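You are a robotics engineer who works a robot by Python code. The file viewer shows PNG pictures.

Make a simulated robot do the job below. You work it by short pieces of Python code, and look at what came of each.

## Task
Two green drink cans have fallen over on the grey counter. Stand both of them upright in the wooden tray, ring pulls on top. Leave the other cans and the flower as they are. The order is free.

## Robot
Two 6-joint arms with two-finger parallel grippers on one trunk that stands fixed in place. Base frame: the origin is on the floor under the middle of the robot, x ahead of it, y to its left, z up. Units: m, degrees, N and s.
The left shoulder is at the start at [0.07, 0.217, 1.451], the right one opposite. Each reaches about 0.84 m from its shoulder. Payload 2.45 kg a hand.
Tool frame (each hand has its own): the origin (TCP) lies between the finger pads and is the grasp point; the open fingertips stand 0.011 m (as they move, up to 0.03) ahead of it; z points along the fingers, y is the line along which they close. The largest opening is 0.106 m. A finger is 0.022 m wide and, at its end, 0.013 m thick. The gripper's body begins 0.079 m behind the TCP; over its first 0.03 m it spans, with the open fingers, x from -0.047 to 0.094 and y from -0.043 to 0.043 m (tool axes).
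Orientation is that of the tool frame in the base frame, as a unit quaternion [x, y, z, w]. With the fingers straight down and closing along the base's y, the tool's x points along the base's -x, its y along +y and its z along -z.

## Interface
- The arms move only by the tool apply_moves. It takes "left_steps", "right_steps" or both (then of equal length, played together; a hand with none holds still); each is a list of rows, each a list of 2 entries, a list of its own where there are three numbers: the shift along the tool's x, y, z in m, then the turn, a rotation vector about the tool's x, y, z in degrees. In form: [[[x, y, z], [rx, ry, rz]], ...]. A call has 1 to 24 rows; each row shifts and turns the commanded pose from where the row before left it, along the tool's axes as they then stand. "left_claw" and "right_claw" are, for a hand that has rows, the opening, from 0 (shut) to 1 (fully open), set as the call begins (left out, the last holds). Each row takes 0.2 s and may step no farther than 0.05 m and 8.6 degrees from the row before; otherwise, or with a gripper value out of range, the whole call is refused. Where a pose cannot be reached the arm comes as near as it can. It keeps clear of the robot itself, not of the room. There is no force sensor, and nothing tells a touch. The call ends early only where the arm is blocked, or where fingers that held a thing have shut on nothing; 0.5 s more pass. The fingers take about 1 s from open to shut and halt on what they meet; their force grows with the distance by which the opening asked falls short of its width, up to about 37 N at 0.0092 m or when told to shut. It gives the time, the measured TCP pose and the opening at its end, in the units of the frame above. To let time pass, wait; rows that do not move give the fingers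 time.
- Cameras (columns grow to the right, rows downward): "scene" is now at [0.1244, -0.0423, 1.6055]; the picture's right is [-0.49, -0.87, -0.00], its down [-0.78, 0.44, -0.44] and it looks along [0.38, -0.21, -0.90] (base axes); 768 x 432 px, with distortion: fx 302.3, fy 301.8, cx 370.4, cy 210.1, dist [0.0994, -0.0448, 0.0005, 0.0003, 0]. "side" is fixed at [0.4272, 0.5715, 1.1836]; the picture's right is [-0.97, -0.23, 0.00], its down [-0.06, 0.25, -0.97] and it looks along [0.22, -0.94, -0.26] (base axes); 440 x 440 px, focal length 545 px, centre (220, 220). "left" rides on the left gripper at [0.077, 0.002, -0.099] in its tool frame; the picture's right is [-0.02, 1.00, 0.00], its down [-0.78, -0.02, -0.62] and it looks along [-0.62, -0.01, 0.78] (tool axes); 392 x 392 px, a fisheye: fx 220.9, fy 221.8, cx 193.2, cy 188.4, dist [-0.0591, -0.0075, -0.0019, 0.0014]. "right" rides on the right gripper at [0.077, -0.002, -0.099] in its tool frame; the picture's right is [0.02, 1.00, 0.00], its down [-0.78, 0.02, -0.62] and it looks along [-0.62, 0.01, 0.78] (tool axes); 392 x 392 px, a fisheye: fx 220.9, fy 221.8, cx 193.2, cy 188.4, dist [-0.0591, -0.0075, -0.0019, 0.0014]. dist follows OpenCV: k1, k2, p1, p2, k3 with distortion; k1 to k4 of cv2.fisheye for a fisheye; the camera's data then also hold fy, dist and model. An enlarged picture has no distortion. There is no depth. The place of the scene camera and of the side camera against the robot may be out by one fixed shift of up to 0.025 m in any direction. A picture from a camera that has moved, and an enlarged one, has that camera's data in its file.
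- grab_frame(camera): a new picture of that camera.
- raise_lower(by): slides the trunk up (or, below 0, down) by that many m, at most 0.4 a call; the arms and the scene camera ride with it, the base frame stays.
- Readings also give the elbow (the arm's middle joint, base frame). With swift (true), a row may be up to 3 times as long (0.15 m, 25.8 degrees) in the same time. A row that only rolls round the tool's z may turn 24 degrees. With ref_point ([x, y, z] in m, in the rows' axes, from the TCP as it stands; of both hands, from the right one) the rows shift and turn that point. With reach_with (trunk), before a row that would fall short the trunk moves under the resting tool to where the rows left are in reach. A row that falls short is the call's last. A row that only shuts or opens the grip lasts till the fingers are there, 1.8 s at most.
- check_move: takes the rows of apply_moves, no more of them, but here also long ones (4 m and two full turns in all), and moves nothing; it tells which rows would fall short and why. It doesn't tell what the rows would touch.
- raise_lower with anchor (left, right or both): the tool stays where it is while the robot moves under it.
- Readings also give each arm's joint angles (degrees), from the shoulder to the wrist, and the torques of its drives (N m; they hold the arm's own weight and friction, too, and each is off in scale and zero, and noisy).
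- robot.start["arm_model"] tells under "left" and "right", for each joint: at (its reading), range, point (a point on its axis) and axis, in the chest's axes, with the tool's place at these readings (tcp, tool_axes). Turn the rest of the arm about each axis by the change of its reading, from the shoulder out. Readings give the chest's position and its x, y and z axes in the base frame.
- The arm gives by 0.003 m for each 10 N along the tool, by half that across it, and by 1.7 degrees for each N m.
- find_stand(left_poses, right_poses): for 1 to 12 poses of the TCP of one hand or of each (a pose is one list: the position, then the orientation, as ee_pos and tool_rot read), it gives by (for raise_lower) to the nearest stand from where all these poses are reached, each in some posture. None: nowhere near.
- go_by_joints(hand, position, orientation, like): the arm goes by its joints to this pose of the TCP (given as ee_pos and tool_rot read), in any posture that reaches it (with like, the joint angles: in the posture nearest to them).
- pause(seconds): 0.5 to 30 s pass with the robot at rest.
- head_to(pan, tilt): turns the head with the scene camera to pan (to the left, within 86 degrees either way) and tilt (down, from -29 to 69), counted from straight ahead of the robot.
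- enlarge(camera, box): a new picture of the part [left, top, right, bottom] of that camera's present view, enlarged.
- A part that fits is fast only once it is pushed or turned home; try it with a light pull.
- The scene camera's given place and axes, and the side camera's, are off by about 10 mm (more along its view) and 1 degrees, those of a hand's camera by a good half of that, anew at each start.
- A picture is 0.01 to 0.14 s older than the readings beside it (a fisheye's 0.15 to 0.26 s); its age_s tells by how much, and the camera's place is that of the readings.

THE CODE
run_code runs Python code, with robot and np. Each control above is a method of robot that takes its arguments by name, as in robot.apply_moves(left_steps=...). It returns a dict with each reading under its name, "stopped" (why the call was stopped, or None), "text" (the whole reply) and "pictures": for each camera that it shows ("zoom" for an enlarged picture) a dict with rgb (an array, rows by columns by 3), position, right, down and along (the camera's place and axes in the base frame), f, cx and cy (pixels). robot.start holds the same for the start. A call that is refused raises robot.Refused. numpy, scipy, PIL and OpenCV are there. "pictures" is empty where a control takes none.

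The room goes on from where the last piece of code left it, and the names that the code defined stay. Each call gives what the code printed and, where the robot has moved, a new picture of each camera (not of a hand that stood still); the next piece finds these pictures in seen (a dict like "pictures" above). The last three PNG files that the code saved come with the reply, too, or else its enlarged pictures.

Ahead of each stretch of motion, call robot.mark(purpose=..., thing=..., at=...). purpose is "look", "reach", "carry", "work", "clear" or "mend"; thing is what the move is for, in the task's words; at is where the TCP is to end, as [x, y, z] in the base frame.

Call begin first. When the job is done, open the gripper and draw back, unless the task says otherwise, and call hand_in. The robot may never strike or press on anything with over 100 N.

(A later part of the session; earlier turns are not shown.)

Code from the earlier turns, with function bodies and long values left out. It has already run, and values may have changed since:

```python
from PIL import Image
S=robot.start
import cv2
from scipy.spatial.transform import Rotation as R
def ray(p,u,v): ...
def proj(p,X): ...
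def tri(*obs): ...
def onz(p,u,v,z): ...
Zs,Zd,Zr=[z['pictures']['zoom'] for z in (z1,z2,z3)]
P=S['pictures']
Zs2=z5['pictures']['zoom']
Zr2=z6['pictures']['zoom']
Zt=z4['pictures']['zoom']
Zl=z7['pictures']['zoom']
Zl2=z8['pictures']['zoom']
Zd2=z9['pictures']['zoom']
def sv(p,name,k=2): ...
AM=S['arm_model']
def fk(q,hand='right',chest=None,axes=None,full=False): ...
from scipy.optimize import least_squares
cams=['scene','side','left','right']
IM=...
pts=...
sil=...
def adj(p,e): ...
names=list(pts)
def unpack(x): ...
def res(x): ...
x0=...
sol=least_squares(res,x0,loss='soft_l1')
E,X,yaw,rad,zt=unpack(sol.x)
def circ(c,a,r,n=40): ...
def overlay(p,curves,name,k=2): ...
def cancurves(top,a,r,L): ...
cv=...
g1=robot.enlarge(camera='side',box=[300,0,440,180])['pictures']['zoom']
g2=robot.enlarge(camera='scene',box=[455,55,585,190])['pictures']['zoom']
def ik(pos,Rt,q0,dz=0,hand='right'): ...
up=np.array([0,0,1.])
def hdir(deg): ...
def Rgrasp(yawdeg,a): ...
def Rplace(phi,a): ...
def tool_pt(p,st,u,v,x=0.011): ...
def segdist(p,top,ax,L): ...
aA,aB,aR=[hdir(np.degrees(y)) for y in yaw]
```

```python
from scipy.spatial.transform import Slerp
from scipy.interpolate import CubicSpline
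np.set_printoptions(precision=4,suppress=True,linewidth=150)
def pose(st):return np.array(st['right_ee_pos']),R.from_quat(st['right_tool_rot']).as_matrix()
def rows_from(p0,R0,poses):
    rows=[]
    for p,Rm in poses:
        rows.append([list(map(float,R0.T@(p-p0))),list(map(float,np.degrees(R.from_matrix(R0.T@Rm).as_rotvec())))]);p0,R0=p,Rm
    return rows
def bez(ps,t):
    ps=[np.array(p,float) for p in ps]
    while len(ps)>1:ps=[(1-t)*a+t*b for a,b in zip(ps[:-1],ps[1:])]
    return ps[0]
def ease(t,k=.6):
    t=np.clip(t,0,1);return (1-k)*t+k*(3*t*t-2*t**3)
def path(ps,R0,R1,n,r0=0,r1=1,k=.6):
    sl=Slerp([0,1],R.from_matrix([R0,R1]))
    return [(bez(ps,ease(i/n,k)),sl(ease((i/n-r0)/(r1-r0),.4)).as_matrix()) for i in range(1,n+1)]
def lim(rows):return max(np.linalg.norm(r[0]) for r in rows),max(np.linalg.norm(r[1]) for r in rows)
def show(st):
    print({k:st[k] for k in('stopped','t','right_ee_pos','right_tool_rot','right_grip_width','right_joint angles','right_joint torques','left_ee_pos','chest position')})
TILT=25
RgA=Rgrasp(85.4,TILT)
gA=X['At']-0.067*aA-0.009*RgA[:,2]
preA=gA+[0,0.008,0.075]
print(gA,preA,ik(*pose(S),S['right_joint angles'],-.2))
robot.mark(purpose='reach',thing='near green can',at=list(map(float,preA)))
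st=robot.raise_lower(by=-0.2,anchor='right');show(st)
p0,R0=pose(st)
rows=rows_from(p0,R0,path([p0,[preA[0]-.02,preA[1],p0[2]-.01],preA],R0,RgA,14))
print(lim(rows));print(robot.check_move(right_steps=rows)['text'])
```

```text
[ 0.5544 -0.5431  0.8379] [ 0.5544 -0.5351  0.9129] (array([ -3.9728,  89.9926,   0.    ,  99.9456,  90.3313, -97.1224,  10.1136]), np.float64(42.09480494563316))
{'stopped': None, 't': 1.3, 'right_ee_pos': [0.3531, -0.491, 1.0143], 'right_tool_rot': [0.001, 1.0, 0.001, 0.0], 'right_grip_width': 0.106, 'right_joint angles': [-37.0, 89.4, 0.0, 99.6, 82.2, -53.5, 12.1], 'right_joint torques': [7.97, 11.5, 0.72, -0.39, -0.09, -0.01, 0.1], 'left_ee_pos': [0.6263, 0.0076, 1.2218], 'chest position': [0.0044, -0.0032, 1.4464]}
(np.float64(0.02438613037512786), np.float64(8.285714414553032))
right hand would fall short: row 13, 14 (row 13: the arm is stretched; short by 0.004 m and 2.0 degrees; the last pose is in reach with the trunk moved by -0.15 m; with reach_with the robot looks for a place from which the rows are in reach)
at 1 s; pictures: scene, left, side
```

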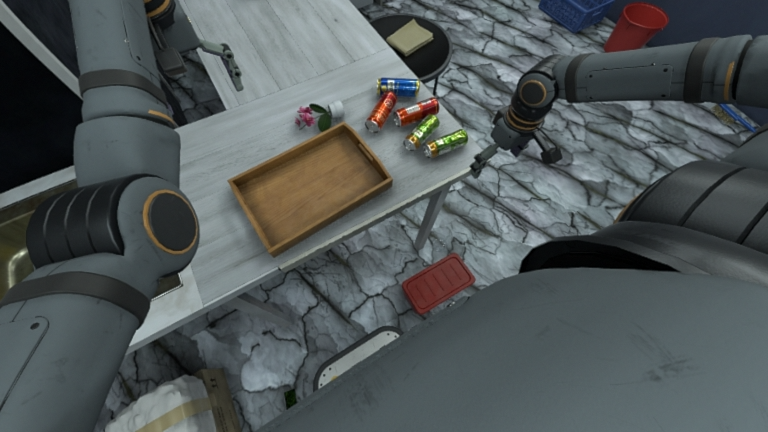

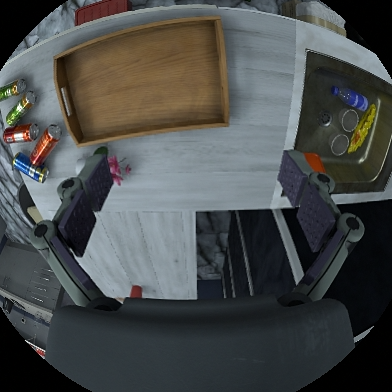

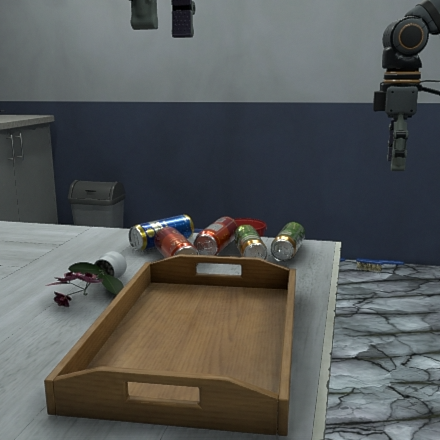

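```python
print(st['text'][:400])
hiA=gA+[0,0.008,0.10]
ps=path([p0,[hiA[0]-.04,hiA[1]+.01,p0[2]-.01],hiA],R0,RgA,14)
rows=rows_from(p0,R0,ps)
print(lim(rows));print(robot.check_move(right_steps=rows)['text'])
q=st['right_joint angles']
for p,Rm in ps:
    q,e=ik(p,Rm,q,-.003);print(p,q.round(0),round(e,1))
for dz in(-.05,-.1,-.15,-.2):
    q,e=ik(p,Rm,q,dz);print(dz,q.round(0),round(e,1))
```

```text
t: 1.3
left_ee_pos: [0.6263, 0.0076, 1.2218]
left_tool_rot: [-0.001, 1.0, 0.001, -0.001]
left_grip_width: 0.1062
left_joint angles: [62.3, -22.7, 0.0, 48.5, -11.2, -112.1, 16.1]
left_joint torques: [15.74, -2.61, 0.01, 9.35, -0.27, -0.04, -0.35]
left_elbow: [0.3268, 0.1019, 1.3463]
right_ee_pos: [0.3531, -0.491, 1.0143]
right_tool_rot: [0.001, 1.0, 0.001, 0.0]
right_grip_width: 0.106
right_joint a
(np.float64(0.02253163606004016), np.float64(8.285714414553032))
every row is in reach
[ 0.365  -0.4935  1.0135] [-23.  73.   0.  97.  69. -69.  12.] 0.0
[ 0.3813 -0.497   1.012 ] [-16.  65.   0.  95.  62. -74.  15.] 0.0
[ 0.4006 -0.5011  1.0098] [-10.  59.   0.  92.  54. -79.  19.] 0.0
[ 0.4217 -0.5056  1.0066] [ -3.  53.   0.  88.  47. -82.  23.] 0.0
[ 0.4434 -0.5102  1.0022] [  2.  47.   0.  84.  39. -84.  27.] 0.0
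[ 0.4644 -0.5148  0.9968] [  8.  42.   0.  79.  32. -84.  32.] 0.0
[ 0.4841 -0.5191  0.9902] [ 13.  38.   0.  74.  25. -83.  38.] 0.0
[ 0.5016 -0.523   0.9827] [ 18.  34.   0.  68.  18. -82.  44.] 0.0
[ 0.5167 -0.5263  0.9744] [ 23.  31.   0.  61.  12. -80.  50.] 0.0
[ 0.5291 -0.5291  0.9658] [ 27.  28.   0.  54.   6. -77.  57.] 0.0
[ 0.5389 -0.5314  0.9573] [ 32.  26.   0.  46.   1. -74.  64.] 0.0
[ 0.5462 -0.5331  0.9494] [ 37.  24.   0.  37.  -3. -70.  71.] 0.0
[ 0.5512 -0.5343  0.9428] [ 43.  22.   0.  26.  -8. -66.  78.] 0.0
[ 0.5544 -0.5351  0.9379] [ 51.  21.   0.  11. -13. -59.  84.] 1.8
-0.05 [ 39.  24.   0.  40.  -7. -77.  81.] 0.0
-0.1 [ 37.  26.   0.  52.  -4. -87.  79.] 0.0
-0.15 [ 37.  28.   0.  60.  -2. -95.  78.] 0.0
-0.2 [  39.   30.    0.   65.   -2. -102.   76.] 0.0
at 1 s; pictures: scene, side
```

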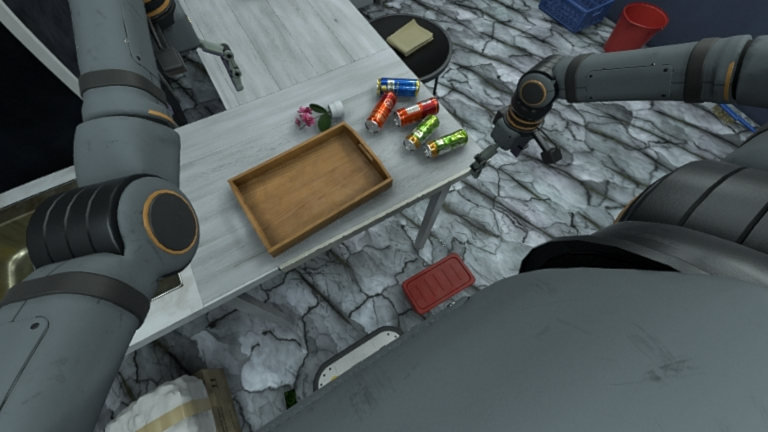

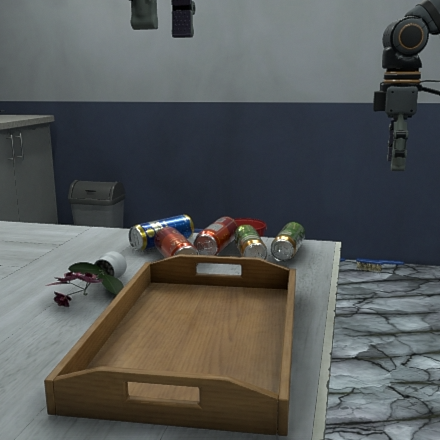

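```python
hiA=gA+[0,0.008,0.118]
rows=rows_from(p0,R0,path([p0,[hiA[0]-.04,hiA[1]+.01,p0[2]-.01],hiA],R0,RgA,14))
robot.mark(purpose='reach',thing='near green can',at=list(map(float,hiA)))
st=robot.apply_moves(right_steps=rows,right_claw=0.67);show(st)
if st['stopped'] is None and np.linalg.norm(pose(st)[0]-hiA)<.01:
    st=robot.raise_lower(by=-0.2,anchor='right');show(st);print(st['text'][-300:])
```

```text
{'stopped': None, 't': 4.9, 'right_ee_pos': [0.5529, -0.5356, 0.9552], 'right_tool_rot': [0.717, 0.662, -0.162, 0.145], 'right_grip_width': 0.071, 'right_joint angles': [40.7, 22.7, 0.0, 33.0, -8.2, -71.6, 82.3], 'right_joint torques': [16.01, 7.18, 1.07, 7.11, -0.65, 0.14, 0.16], 'left_ee_pos': [0.6267, 0.0072, 1.2215], 'chest position': [0.0051, -0.0017, 1.4466]}
{'stopped': None, 't': 8.4, 'right_ee_pos': [0.5516, -0.5363, 0.9578], 'right_tool_rot': [0.717, 0.662, -0.161, 0.146], 'right_grip_width': 0.071, 'right_joint angles': [38.9, 30.8, 0.0, 69.2, -0.9, -105.7, 75.2], 'right_joint torques': [14.92, 8.46, 0.6, 6.5, -0.56, 0.25, 0.16], 'left_ee_pos': [0.6258, 0.0082, 1.0233], 'chest position': [0.0046, -0.0028, 1.2489]}
]
right_joint torques: [14.92, 8.46, 0.6, 6.5, -0.56, 0.25, 0.16]
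right_elbow: [0.2564, -0.3678, 1.0688]
trunk travel left (down, up): [-0.719, 0.221]
chest position: [0.0046, -0.0028, 1.2489]
chest axes: [[1.0, 0.0, -0.0038], [0.0, 1.0, 0.0016], [0.0038, -0.0016, 1.0]]
head pan, tilt: [-29.3, 63.8]
at 8 s; pictures: scene, right, left, side
```

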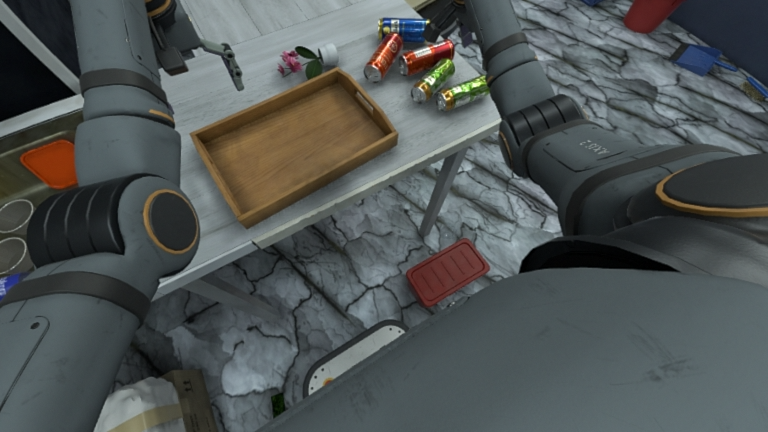

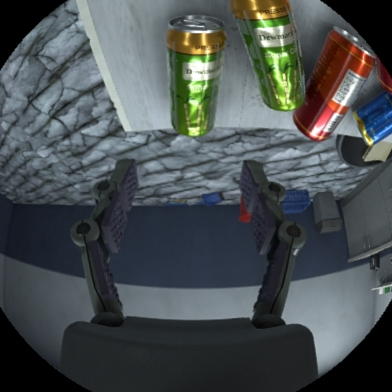

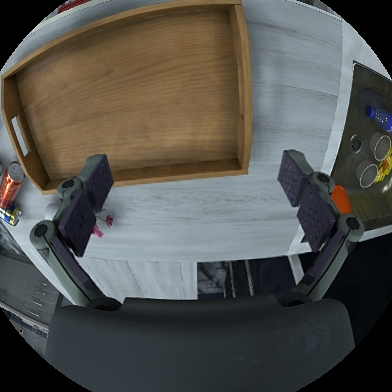

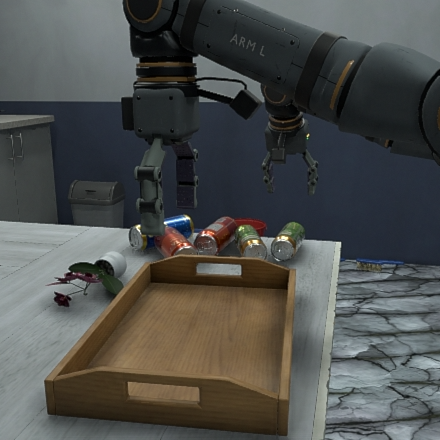

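```python
st1=st;P1=dict(seen)
Zr3=robot.enlarge(camera='right',box=[130,0,380,200])['pictures']['zoom']
Zd3=robot.enlarge(camera='side',box=[215,140,345,270])['pictures']['zoom']
Zs3=robot.enlarge(camera='scene',box=[320,10,510,160])['pictures']['zoom']
cv=cancurves(X['At'],aA,.0263,.134)+cancurves(X['Bt'],aB,.0263,.134)+cancurves(X['Rt'],aR,.029,.147)
overlay(Zr3,cv,'z0.png',3);sv(Zd3,'z1.png');sv(Zs3,'z2.png',2)
print({k:v for k,v in Zr3.items() if k!='rgb'})
```

```text
{'position': array([ 0.5601, -0.4242,  1.0139]), 'right': array([ 0.9981, -0.0614, -0.0127]), 'down': array([-0.0161, -0.4456,  0.895 ]), 'along': array([-0.0606, -0.8931, -0.4457]), 'f': 151.1, 'cx': 67.8, 'cy': 323.8, 'age_s': 0.196}
at 8 s; pictures: z0.png, z1.png, z2.png
```

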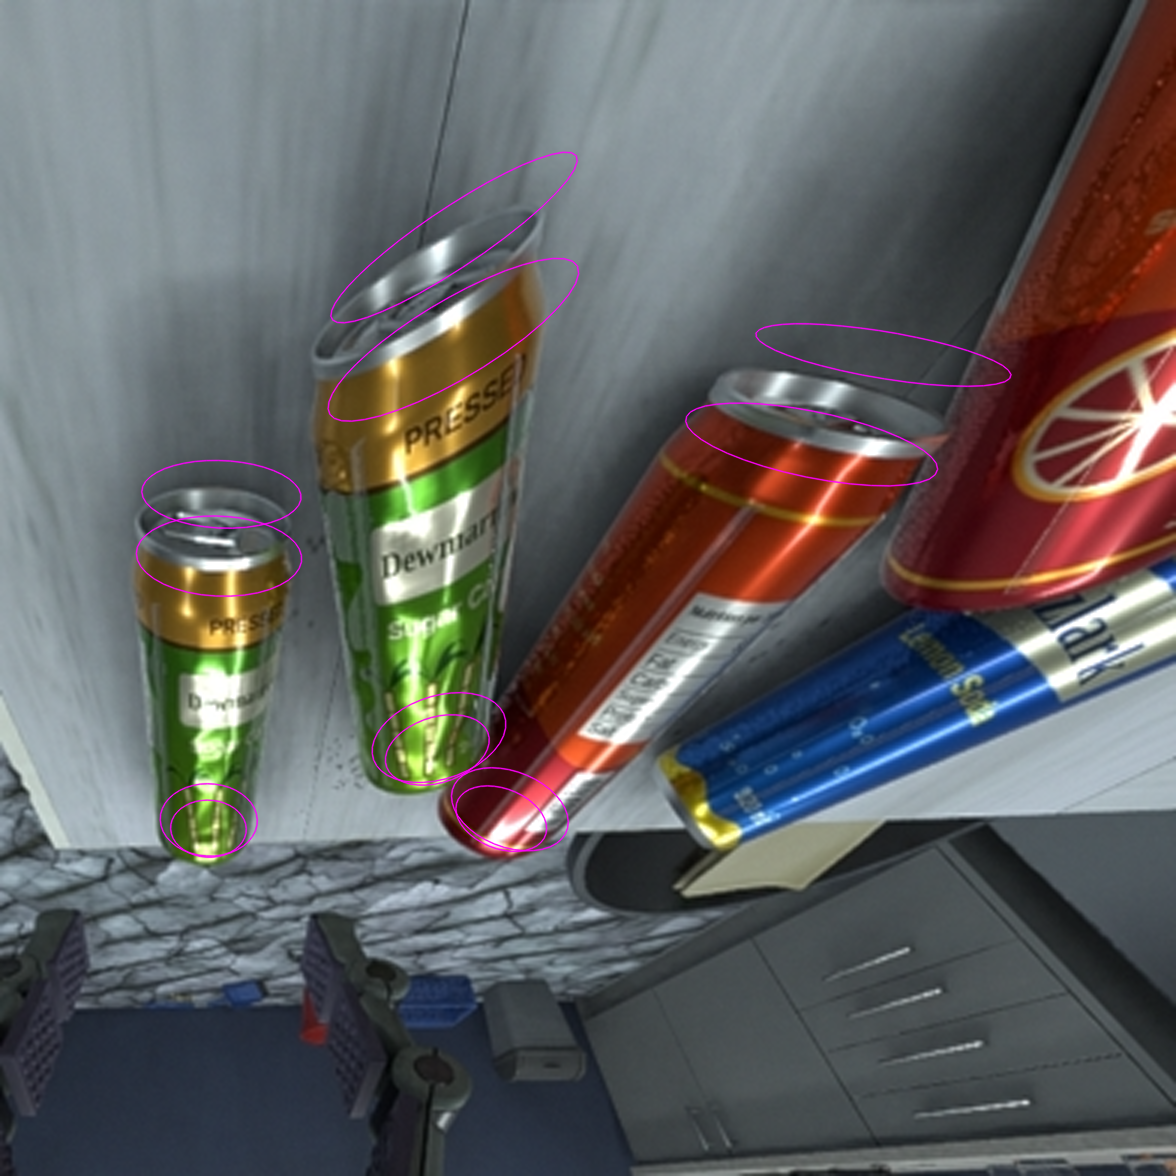

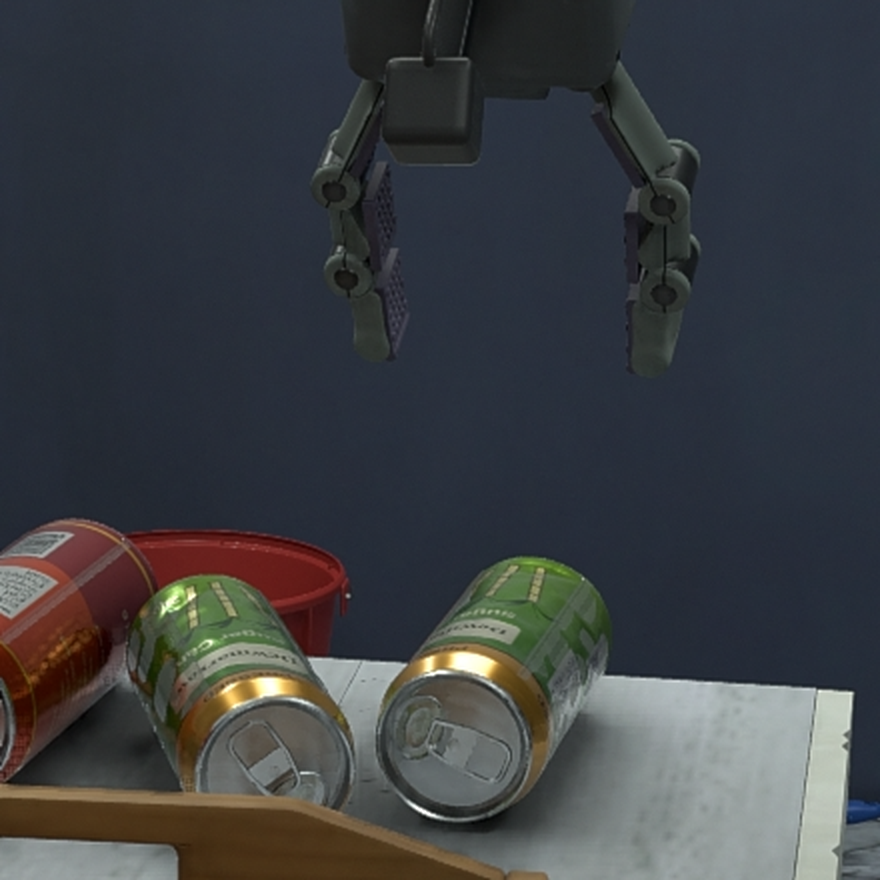

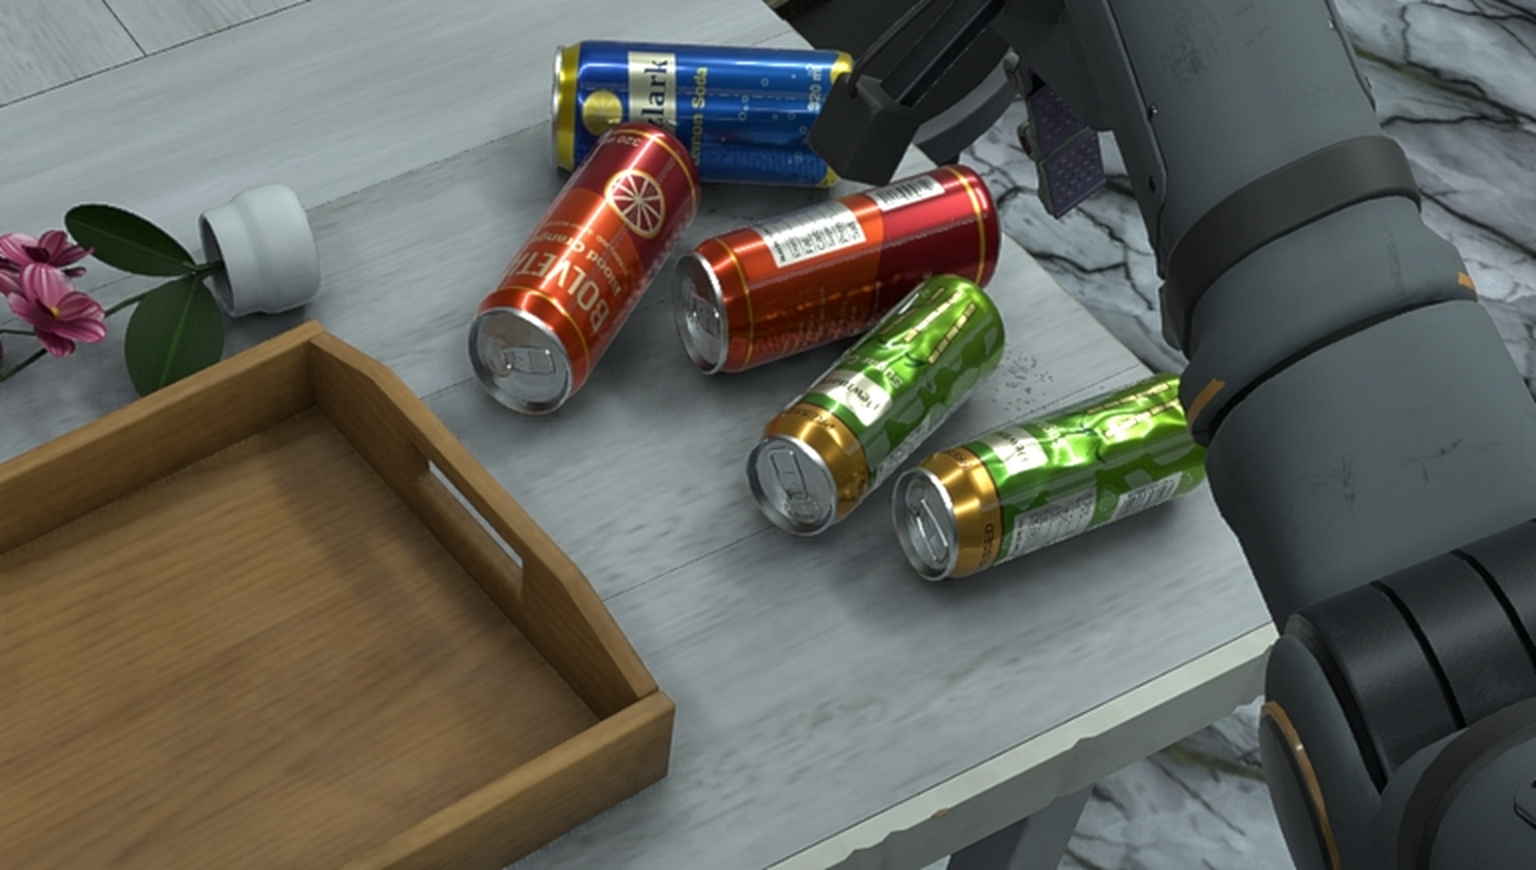

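```python
Zr4=robot.enlarge(camera='right',box=[65,90,315,260])['pictures']['zoom']
Zs4=robot.enlarge(camera='scene',box=[180,55,410,240])['pictures']['zoom']
sv(Zr4,'z0.png',3);sv(P1['left'],'z1.png',3);sv(Zs4,'z2.png',2)
```

```text
at 8 s; pictures: z0.png, z1.png, z2.png
```

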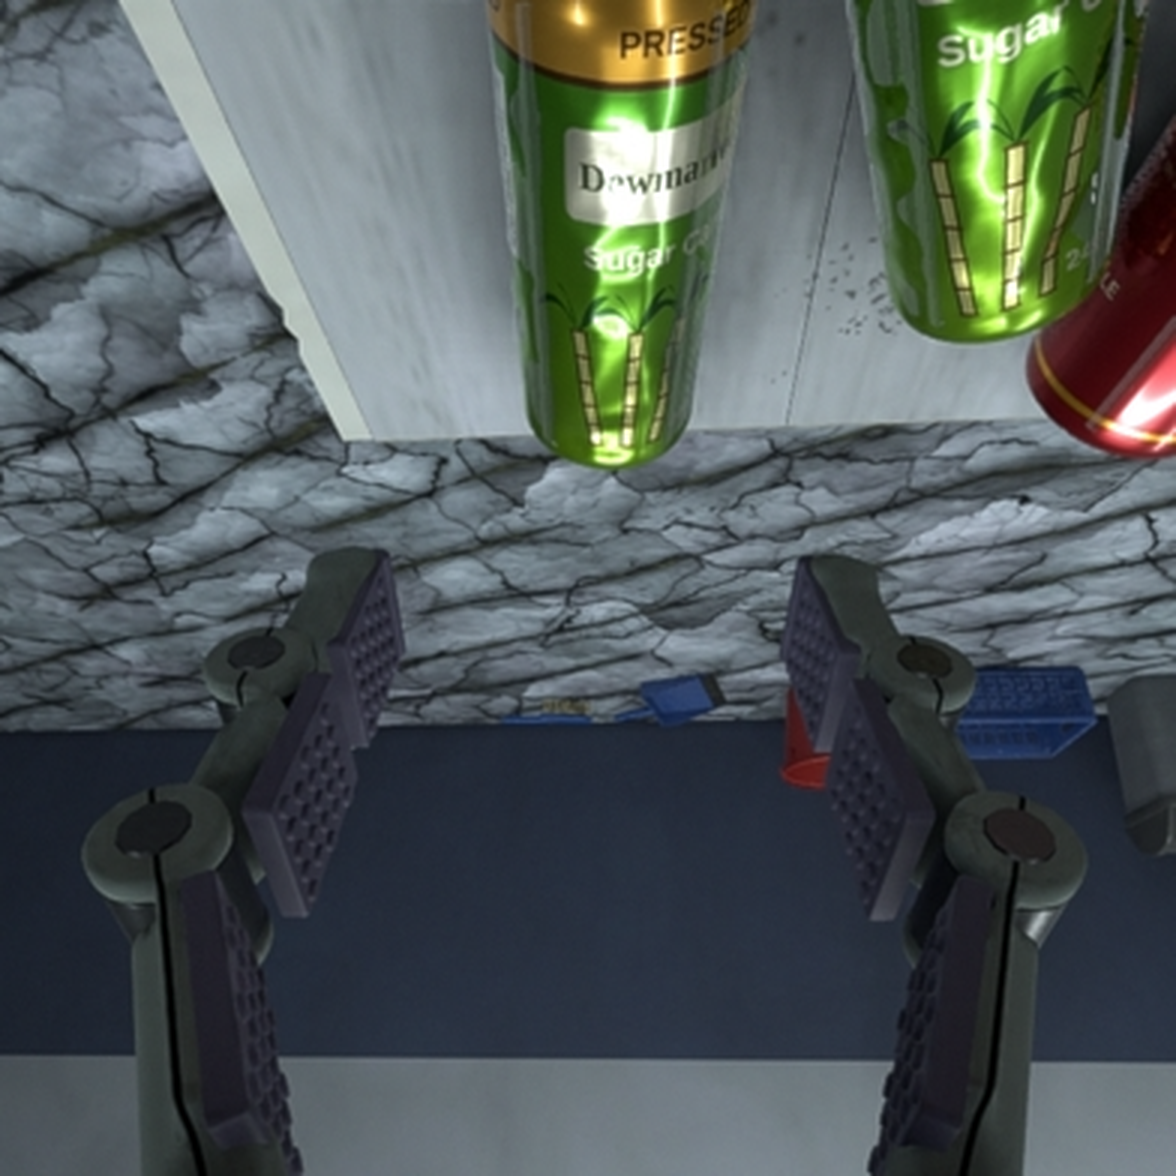

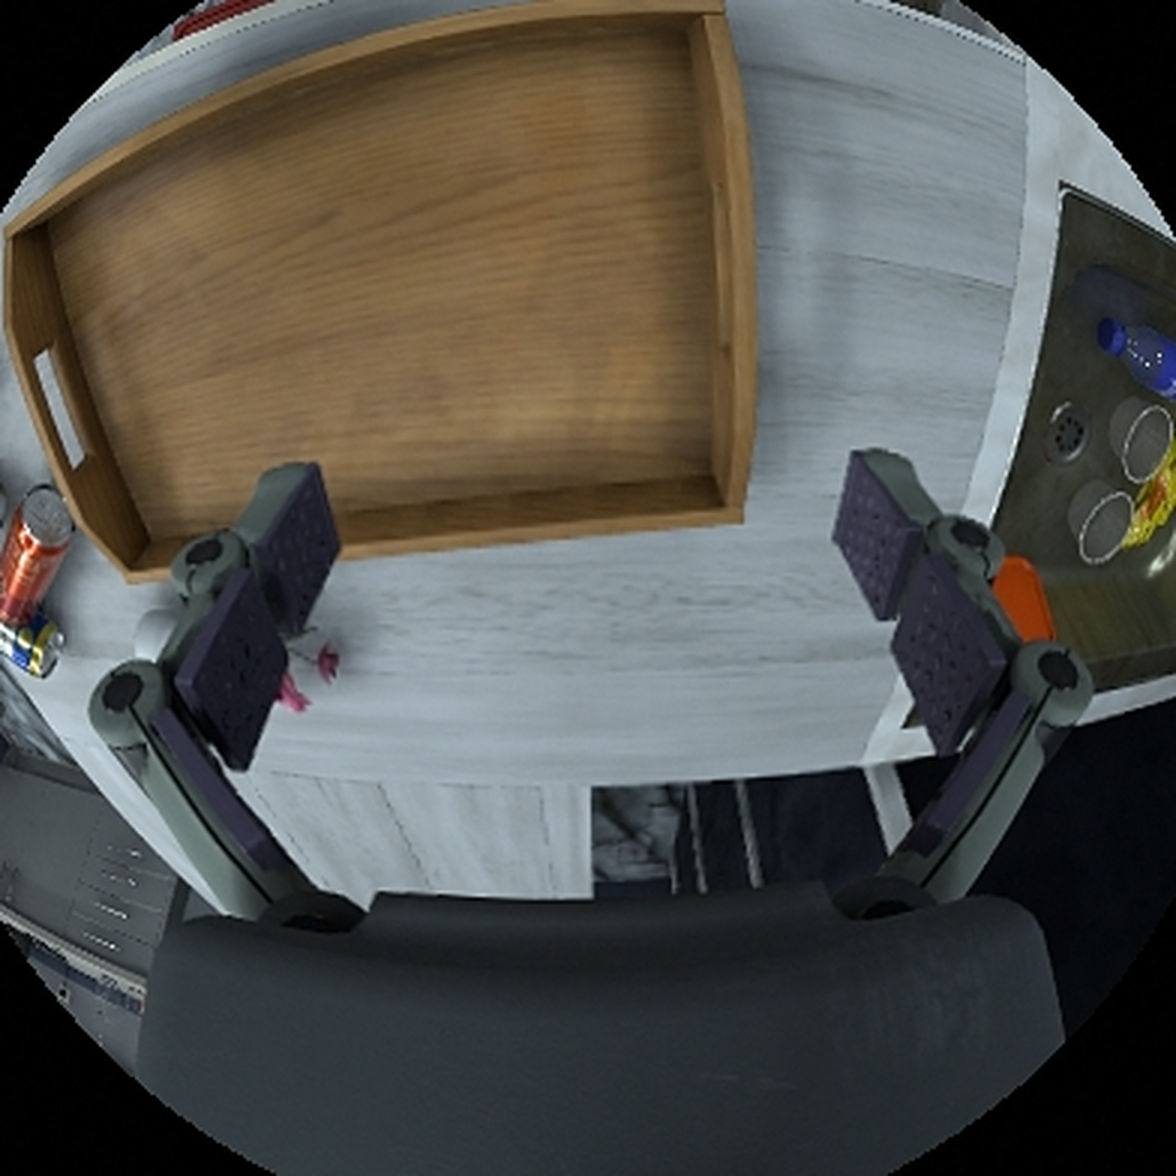

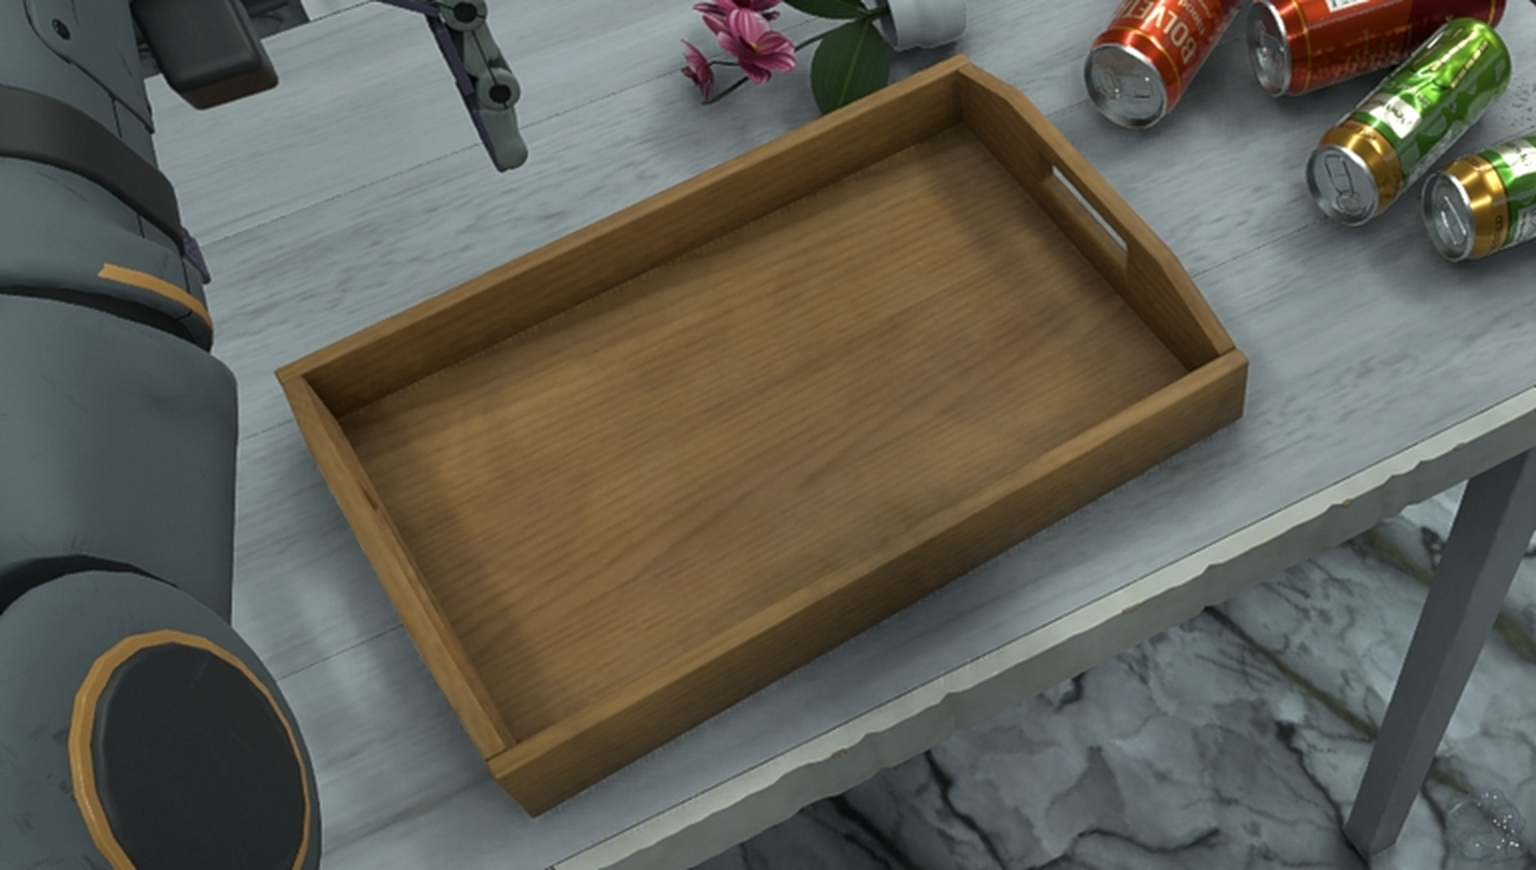

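```python
IM.update({'Zr3':(Zr3,'right',3),'Zr4':(Zr4,'right',3),'Zd3':(Zd3,'side',2),'Zs3':(Zs3,'scene',2),'Zs4':(Zs4,'scene',2),'L1':(P1['left'],'left',3)})
pts['At']+=[('Zr3',214,528),('Zs3',924,522)]
pts['Bt']+=[('Zr3',422,296),('Zs3',791,485)]
pts['Rt']+=[('Zr3',828,413),('Zs3',700,312)]
pts['seam']+=[('Zr4',787,425),('Zd3',361,660)]
pts['tc']=[('Zl',92,368),('Pr',100,155),('Zr4',343,441),('Zd3',853,692)]
pts['c1']+=[('Zs3',675,703),('Zs4',1249,360)]
pts['c2']+=[('Zs3',314,320),('Zs4',961,54),('L1',127,584)]
pts['c3']+=[('Zs4',275,372),('L1',744,522)]
pts['c4']+=[('Zs4',495,776)]
pts['f2']=[('Zl2',497,595),('Pd',152,282),('Zs3',316,404),('Zs4',962,121),('L1',150,541)]
pts['f1']+=[('L1',50,226)]
pts['f3']=[('L1',712,476),('Zl2',717,566)]
pts['b1']=[('Zs3',668,774),('Zs4',1243,414)]
pts['b4']=[('Zs4',533,817),('Pd',288,435)]
sil['A']+=[('Zr4',492,30),('Zr4',526,400),('Zr4',754,30),('Zr4',694,390),('Zs3',1010,424),('Zs3',1140,381),('Zs3',1030,552),('Zs3',1170,498)]
sil['B']+=[('Zr4',847,10),('Zr4',892,290),('Zr4',1150,10),('Zr4',1112,250),('Zr3',319,490),('Zr3',533,420),('Zs3',810,387),('Zs3',900,296),('Zs3',885,482),('Zs3',985,378)]
sil['R']+=[('Zr3',660,458),('Zr3',520,680),('Zr3',870,530),('Zr3',600,797),('Zs3',760,223),('Zs3',930,172),('Zs3',770,364)]
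kn={'k1':[(1,'Zd3',347,279),(-1,'Zd3',663,293),(1,'Zr4',925,659),(-1,'Zr4',257,652)],'k2':[(1,'Zd3',334,189),(-1,'Zd3',663,205),(1,'Zr4',1020,835),(-1,'Zr4',153,827)]}
def adj(p,e):
    q=dict(p);B=np.stack([p['right'],p['down'],p['along']],1);Rm=R.from_rotvec(B@e[3:]).as_matrix()
    q['position']=np.array(p['position'])+B@e[:3]
    for k in('right','down','along'):q[k]=Rm@np.array(p[k])
    return q
names=list(pts)
def res(x,dbg=False):
    E,X,yaw,rad,zt=unpack(x);r=[]
    for c in cams:
        s=1 if c in('scene','side') else .5
        r+=list(E[c][:3]/(0.008*s))+list(E[c][3:]/np.radians(.8*s))
    def rr(im,u,v):
        p,c,k=IM[im];return ray(adj(p,E[c]),u/k,v/k)
    for n in names:
        for ob in pts[n]:
            o,d=rr(*ob);e=np.cross(X[n]-o,d);r+=list(e/(0.003 if ob[0][0]=='P' else 0.0012))
            if dbg and np.linalg.norm(e)>.002:print(n,ob,np.linalg.norm(e))
    for i,n in enumerate('ABR'):
        a=np.array([np.cos(yaw[i]),np.sin(yaw[i]),0]);rd=rad[0 if n!='R' else 1]
        for ob in sil[n]:
            o,d=rr(*ob);nn=np.cross(a,d);nn/=np.linalg.norm(nn)
            r.append((abs((X[n+'t']-o)@nn)-rd)/0.0008)
            if dbg and abs(r[-1])>2:print(n,ob,r[-1]*.0008)
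        r.append((X[n+'t'][2]-rd-zt)/0.0005)
    t1,R1=pose(st1)
    for j,n in enumerate(kn):
        kp=x[-6:][3*j:3*j+3]
        for sg,*ob in kn[n]:
            o,d=rr(*ob);e=np.cross(t1+R1@(kp*[1,sg,1])-o,d);r+=list(e/.0005)
            if dbg:print(n,ob,np.linalg.norm(e))
        r.append((kp[0]-.012)/.001)
    r+=[(X[c][2]-zt)/.0005 for c in('seam','tc','b1','b4')]+[(X[c][2]-X['f2'][2])/.0005 for c in('f1','f3')]+[(X[c][2]-X['c1'][2])/.0005 for c in('c2','c3','c4')]
    r+=list((X['b1']-X['c1'])[:2]/.001)+list((X['b4']-X['c4'])[:2]/.001)
    return np.array(r)
X.update(f3=X['c3']-[0,0,.03],b1=X['c1']-[0,0,.04],b4=X['c4']-[0,0,.04])
x0=np.r_[np.zeros(24),np.concatenate([X[n] for n in names]),yaw,rad,zt,.012,.047,-.013,.012,.05,-.044]
sol=least_squares(res,x0,loss='soft_l1',x_scale=.01)
E,X,yaw,rad,zt=unpack(sol.x);res(sol.x,True)
print(sol.cost);print({c:(e[:3],np.degrees(e[3:])) for c,e in E.items()});print(X,np.degrees(yaw),rad,zt,sol.x[-6:])
aA,aB,aR=[hdir(np.degrees(y)) for y in yaw]
cv=cancurves(X['At'],aA,rad[0],.132)+cancurves(X['Bt'],aB,rad[0],.132)+cancurves(X['Rt'],aR,rad[1],.146)
overlay(adj(Zs2,E['scene']),cv,'z0.png',1.5);overlay(adj(Zr2,E['right']),cv,'z1.png');overlay(adj(Zr3,E['right']),cv,'z2.png',3)
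```

```text
c1 ('Zl', 436, 451) 0.00278765750710941
c1 ('Zt', 606, 186) 0.002112659408661382
c2 ('Pr', 257, 278) 0.007126345539599859
c4 ('Zt', 276, 390) 0.0037918910066068717
f2 ('Zl2', 497, 595) 0.005984975794162566
f2 ('Pd', 152, 282) 0.0032072660931727606
f1 ('Zl', 476, 467) 0.0029799564613244077
f1 ('L1', 50, 226) 0.0028559023609278965
A ('Zl', 190, 472) -0.0016001052231767003
A ('Zl', 200, 523) -0.0054271621345187565
B ('Zl', 305, 579) -0.001950585335528259
B ('Zl', 345, 620) -0.0027294570688199404
B ('Zs3', 900, 296) 0.0017399459306548168
R ('Zl', 400, 627) 0.0033670460104337423
k1 ['Zd3', 347, 279] 0.00016461460718002327
k1 ['Zd3', 663, 293] 0.0003270502701398437
k1 ['Zr4', 925, 659] 0.0004083401792422569
k1 ['Zr4', 257, 652] 0.00012031528840962797
k2 ['Zd3', 334, 189] 0.000491196708013431
k2 ['Zd3', 663, 205] 0.00017438172408260159
k2 ['Zr4', 1020, 835] 0.00026713590053208385
k2 ['Zr4', 153, 827] 1.82619825711981e-05
71.3383246557564
{'scene': (array([-0.0042,  0.0009,  0.0005]), array([ 0.6563, -0.3451,  0.2504])), 'side': (array([-0.0016,  0.0139,  0.0074]), array([ 0.1926, -0.5263,  0.2724])), 'left': (array([-0.0017,  0.004 ,  0.0002]), array([0.168 , 0.3784, 0.17  ])), 'right': (array([ 0.0008, -0.0041, -0.0053]), array([0.0438, 0.3216, 0.0433]))}
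{'At': array([ 0.5594, -0.4815,  0.8287]), 'Bt': array([ 0.6073, -0.4453,  0.8282]), 'Rt': array([ 0.7164, -0.4664,  0.8307]), 'seam': array([ 0.6124, -0.6477,  0.8026]), 'c1': array([ 0.516 , -0.3277,  0.8456]), 'c2': array([ 0.7821, -0.3029,  0.8457]), 'c3': array([0.7474, 0.0931, 0.8456]), 'c4': array([0.4808, 0.0691, 0.8456]), 'tc': array([ 0.4463, -0.6488,  0.8024]), 'f2': array([ 0.7725, -0.2953,  0.8118]), 'f1': array([ 0.5286, -0.3121,  0.8118]), 'f3': array([0.737 , 0.0803, 0.8118]), 'b1': array([ 0.5161, -0.328 ,  0.8025]), 'b4': array([0.4808, 0.0692, 0.8024])} [ 85.3376 110.5302  85.105 ] [0.0261 0.0286] 0.8024007676575489 [ 0.0127  0.0479 -0.0088  0.0123  0.049  -0.0405]
at 8 s; pictures: z0.png, z1.png, z2.png
```

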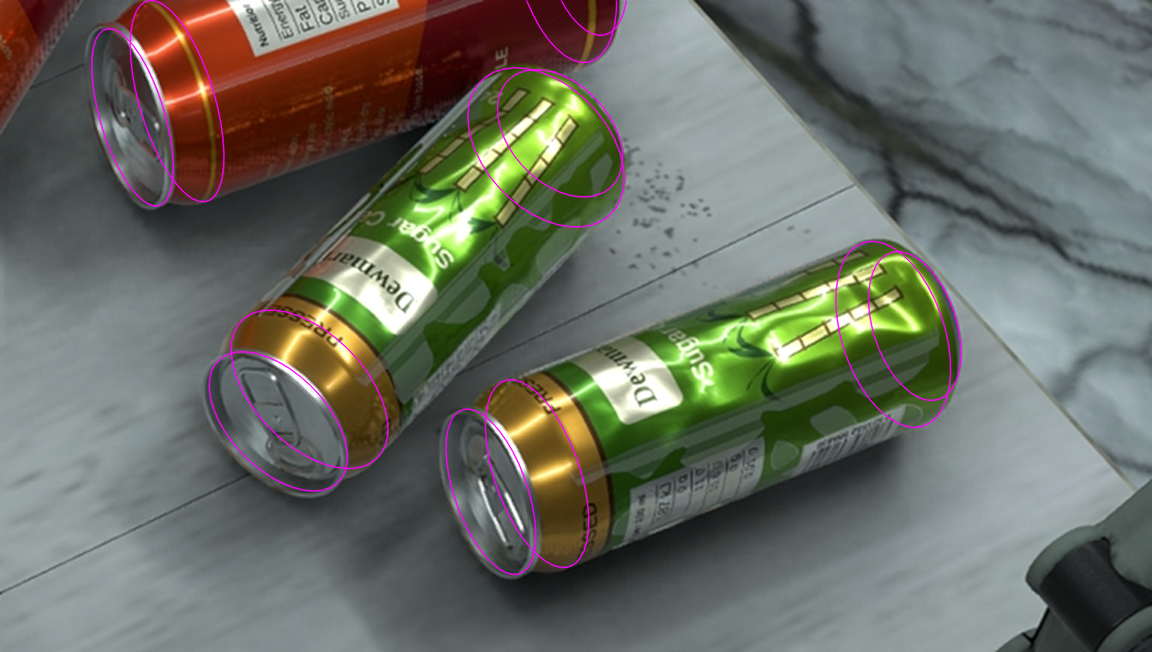

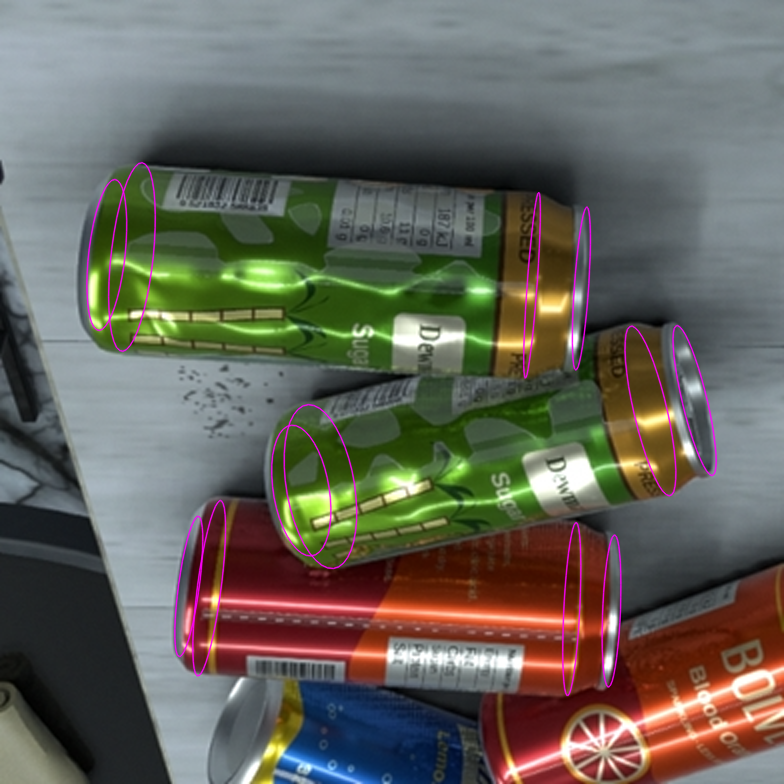

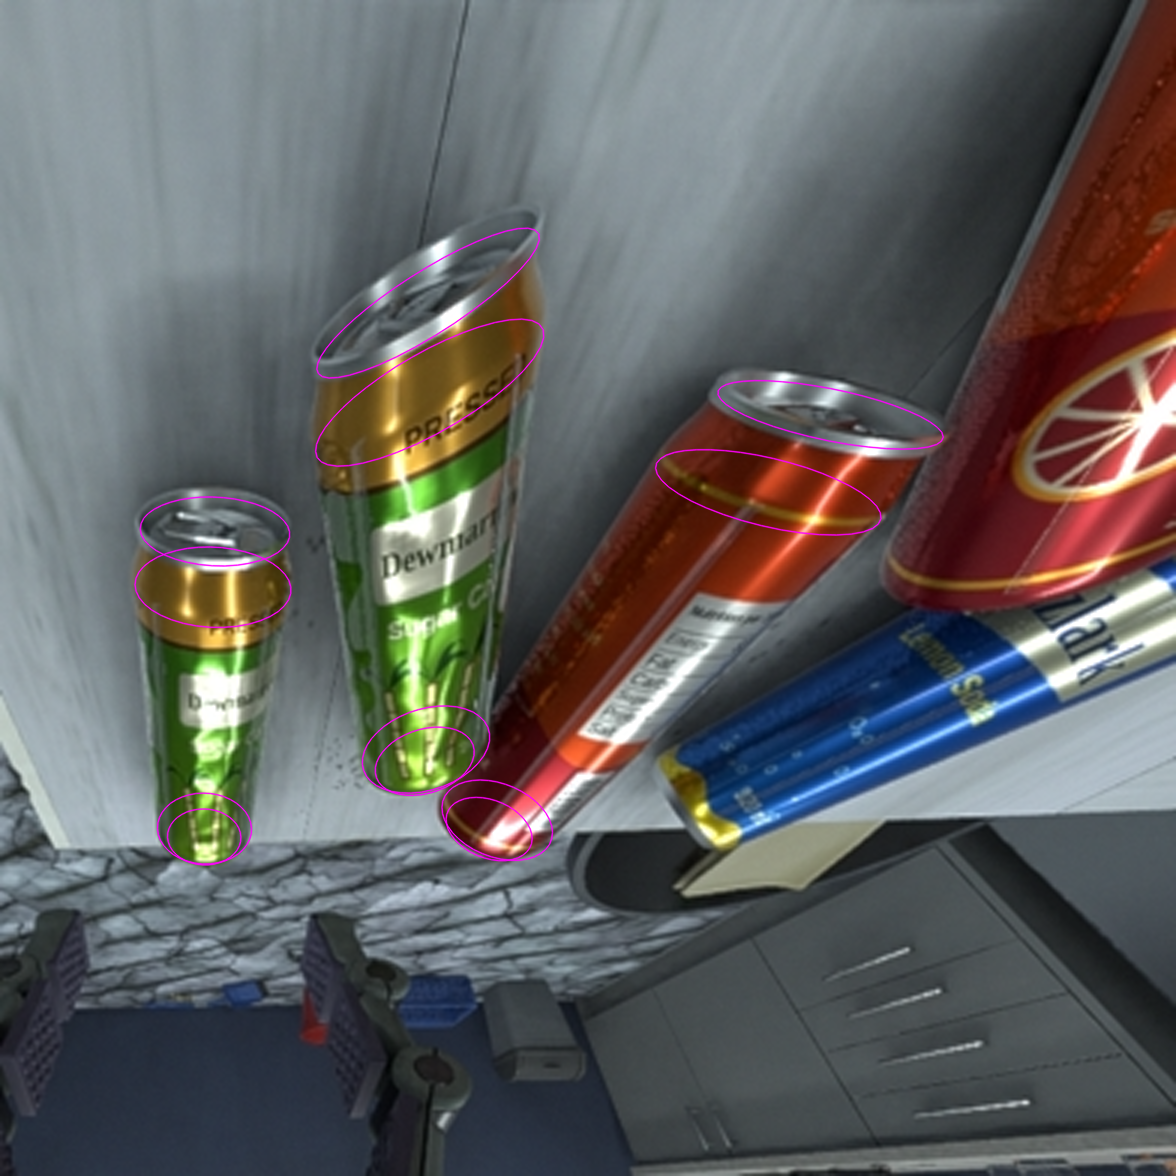

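```python
pz=adj(Zr4,E['right'])
for n,(u,v) in {'Ltip':(384,550),'Rtip':(803,558),'Lbase':(343,643),'Rbase':(845,648),'Ltipout':(310,562),'Rtipout':(878,570)}.items():print(n,tool_pt(pz,st1,u/3,v/3))
def finger_pts(w):
    o=[]
    for sg in(1,-1):
        for x in np.linspace(-.013,.013,5):
            for t in np.linspace(0,2*np.pi,16):
                o.append([x,sg*(w/2+.0125+.0072*np.cos(t)),-.009+.0072*np.sin(t)])
                o.append([x,sg*(w/2+.0135+.0072*np.cos(t)),-.0405+.0072*np.sin(t)])
            for z in np.linspace(-.005,.027,8):o.append([x*.85,sg*(w/2+.0135),z])
    return np.array(o)
def cyl_d(Pp,top,ax,r,L):
    s=(top-Pp)@ax;rr=np.linalg.norm(Pp-top+s[:,None]*ax,axis=1)-r;e=np.maximum(-s,s-L)
    return np.where((rr<0)&(e<0),np.maximum(rr,e),np.hypot(np.maximum(rr,0),np.maximum(e,0))).min()
RgA=Rgrasp(85.3,TILT);RgB=Rgrasp(110.5,TILT)
for w in(.064,.068):
  for dep in(.010,.014):
    for d in(.05,.058,.066,.072,.078):
        F=finger_pts(w)
        Fa=X['At']-d*aA-dep*RgA[:,2]+F@RgA.T;Fb=X['Bt']-d*aB-dep*RgB[:,2]+F@RgB.T
        print(w,dep,d,'A',round(cyl_d(Fa,X['Bt'],aB,.0263,.134),4),'B',round(cyl_d(Fb,X['Rt'],aR,.029,.146),4),'table',round(Fa[:,2].min()-zt,4))
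```

```text
Ltip [ 0.011  -0.0368  0.0225]
Rtip [0.011  0.0366 0.0224]
Lbase [ 0.011  -0.0372 -0.0043]
Rbase [ 0.011   0.0379 -0.0036]
Ltipout [ 0.011  -0.0483  0.0181]
Rtipout [0.011  0.0489 0.0188]
0.064 0.01 0.05 A 0.0002 B 0.0133 table 0.0062
0.064 0.01 0.058 A 0.0033 B 0.01 table 0.0062
0.064 0.01 0.066 A 0.0065 B 0.0066 table 0.0062
0.064 0.01 0.072 A 0.0088 B 0.0041 table 0.0062
0.064 0.01 0.078 A 0.0113 B 0.0015 table 0.0062
0.064 0.014 0.05 A 0.001 B 0.0133 table 0.0098
0.064 0.014 0.058 A 0.0041 B 0.01 table 0.0098
0.064 0.014 0.066 A 0.0072 B 0.0066 table 0.0098
0.064 0.014 0.072 A 0.0095 B 0.0041 table 0.0098
0.064 0.014 0.078 A 0.0119 B 0.0015 table 0.0098
0.068 0.01 0.05 A -0.0015 B 0.0116 table 0.0062
0.068 0.01 0.058 A 0.0017 B 0.0082 table 0.0062
0.068 0.01 0.066 A 0.0048 B 0.0048 table 0.0062
0.068 0.01 0.072 A 0.0072 B 0.0023 table 0.0062
0.068 0.01 0.078 A 0.0095 B -0.0002 table 0.0062
0.068 0.014 0.05 A -0.0005 B 0.0116 table 0.0098
0.068 0.014 0.058 A 0.0025 B 0.0082 table 0.0098
0.068 0.014 0.066 A 0.0055 B 0.0048 table 0.0098
0.068 0.014 0.072 A 0.0079 B 0.0023 table 0.0098
0.068 0.014 0.078 A 0.0102 B -0.0002 table 0.0098
at 8 s; pictures: none, as the robot has not moved
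```

```python
DEP=.011;dA=.069;LEN=.134
gA=X['At']-dA*aA-DEP*RgA[:,2]
p0,R0=pose(st)
pc=p0+[0.0007,0,0]
rows=rows_from(pc,R0,path([pc,gA+[0,0,.06],gA],R0,RgA,7,r1=.5,k=.8))
print(gA,lim(rows),robot.check_move(right_steps=rows)['text'])
robot.mark(purpose='reach',thing='near green can',at=list(map(float,gA)))
st=robot.apply_moves(right_steps=rows,right_claw=0.625);show(st)
def err(st,p,Rm):
    a,b=pose(st);print('err',a-p,np.degrees(R.from_matrix(b@Rm.T).as_rotvec()))
err(st,gA,RgA)
```

```text
[ 0.5542 -0.5457  0.8386] (np.float64(0.023769786396458256), np.float64(0.08640305286587406)) every row is in reach
{'stopped': None, 't': 11.3, 'right_ee_pos': [0.5539, -0.5428, 0.838], 'right_tool_rot': [0.718, 0.662, -0.157, 0.147], 'right_grip_width': 0.0663, 'right_joint angles': [35.6, 27.2, 0.0, 54.0, -2.4, -87.3, 79.2], 'right_joint torques': [15.06, 9.32, 0.72, 7.51, -0.56, 0.02, 0.08], 'left_ee_pos': [0.6267, 0.0087, 1.0221], 'chest position': [0.0047, -0.0028, 1.2489]}
err [-0.0003  0.0029 -0.0006] [ 0.1454 -0.1972  0.0934]
at 11 s; pictures: scene, right, side
```

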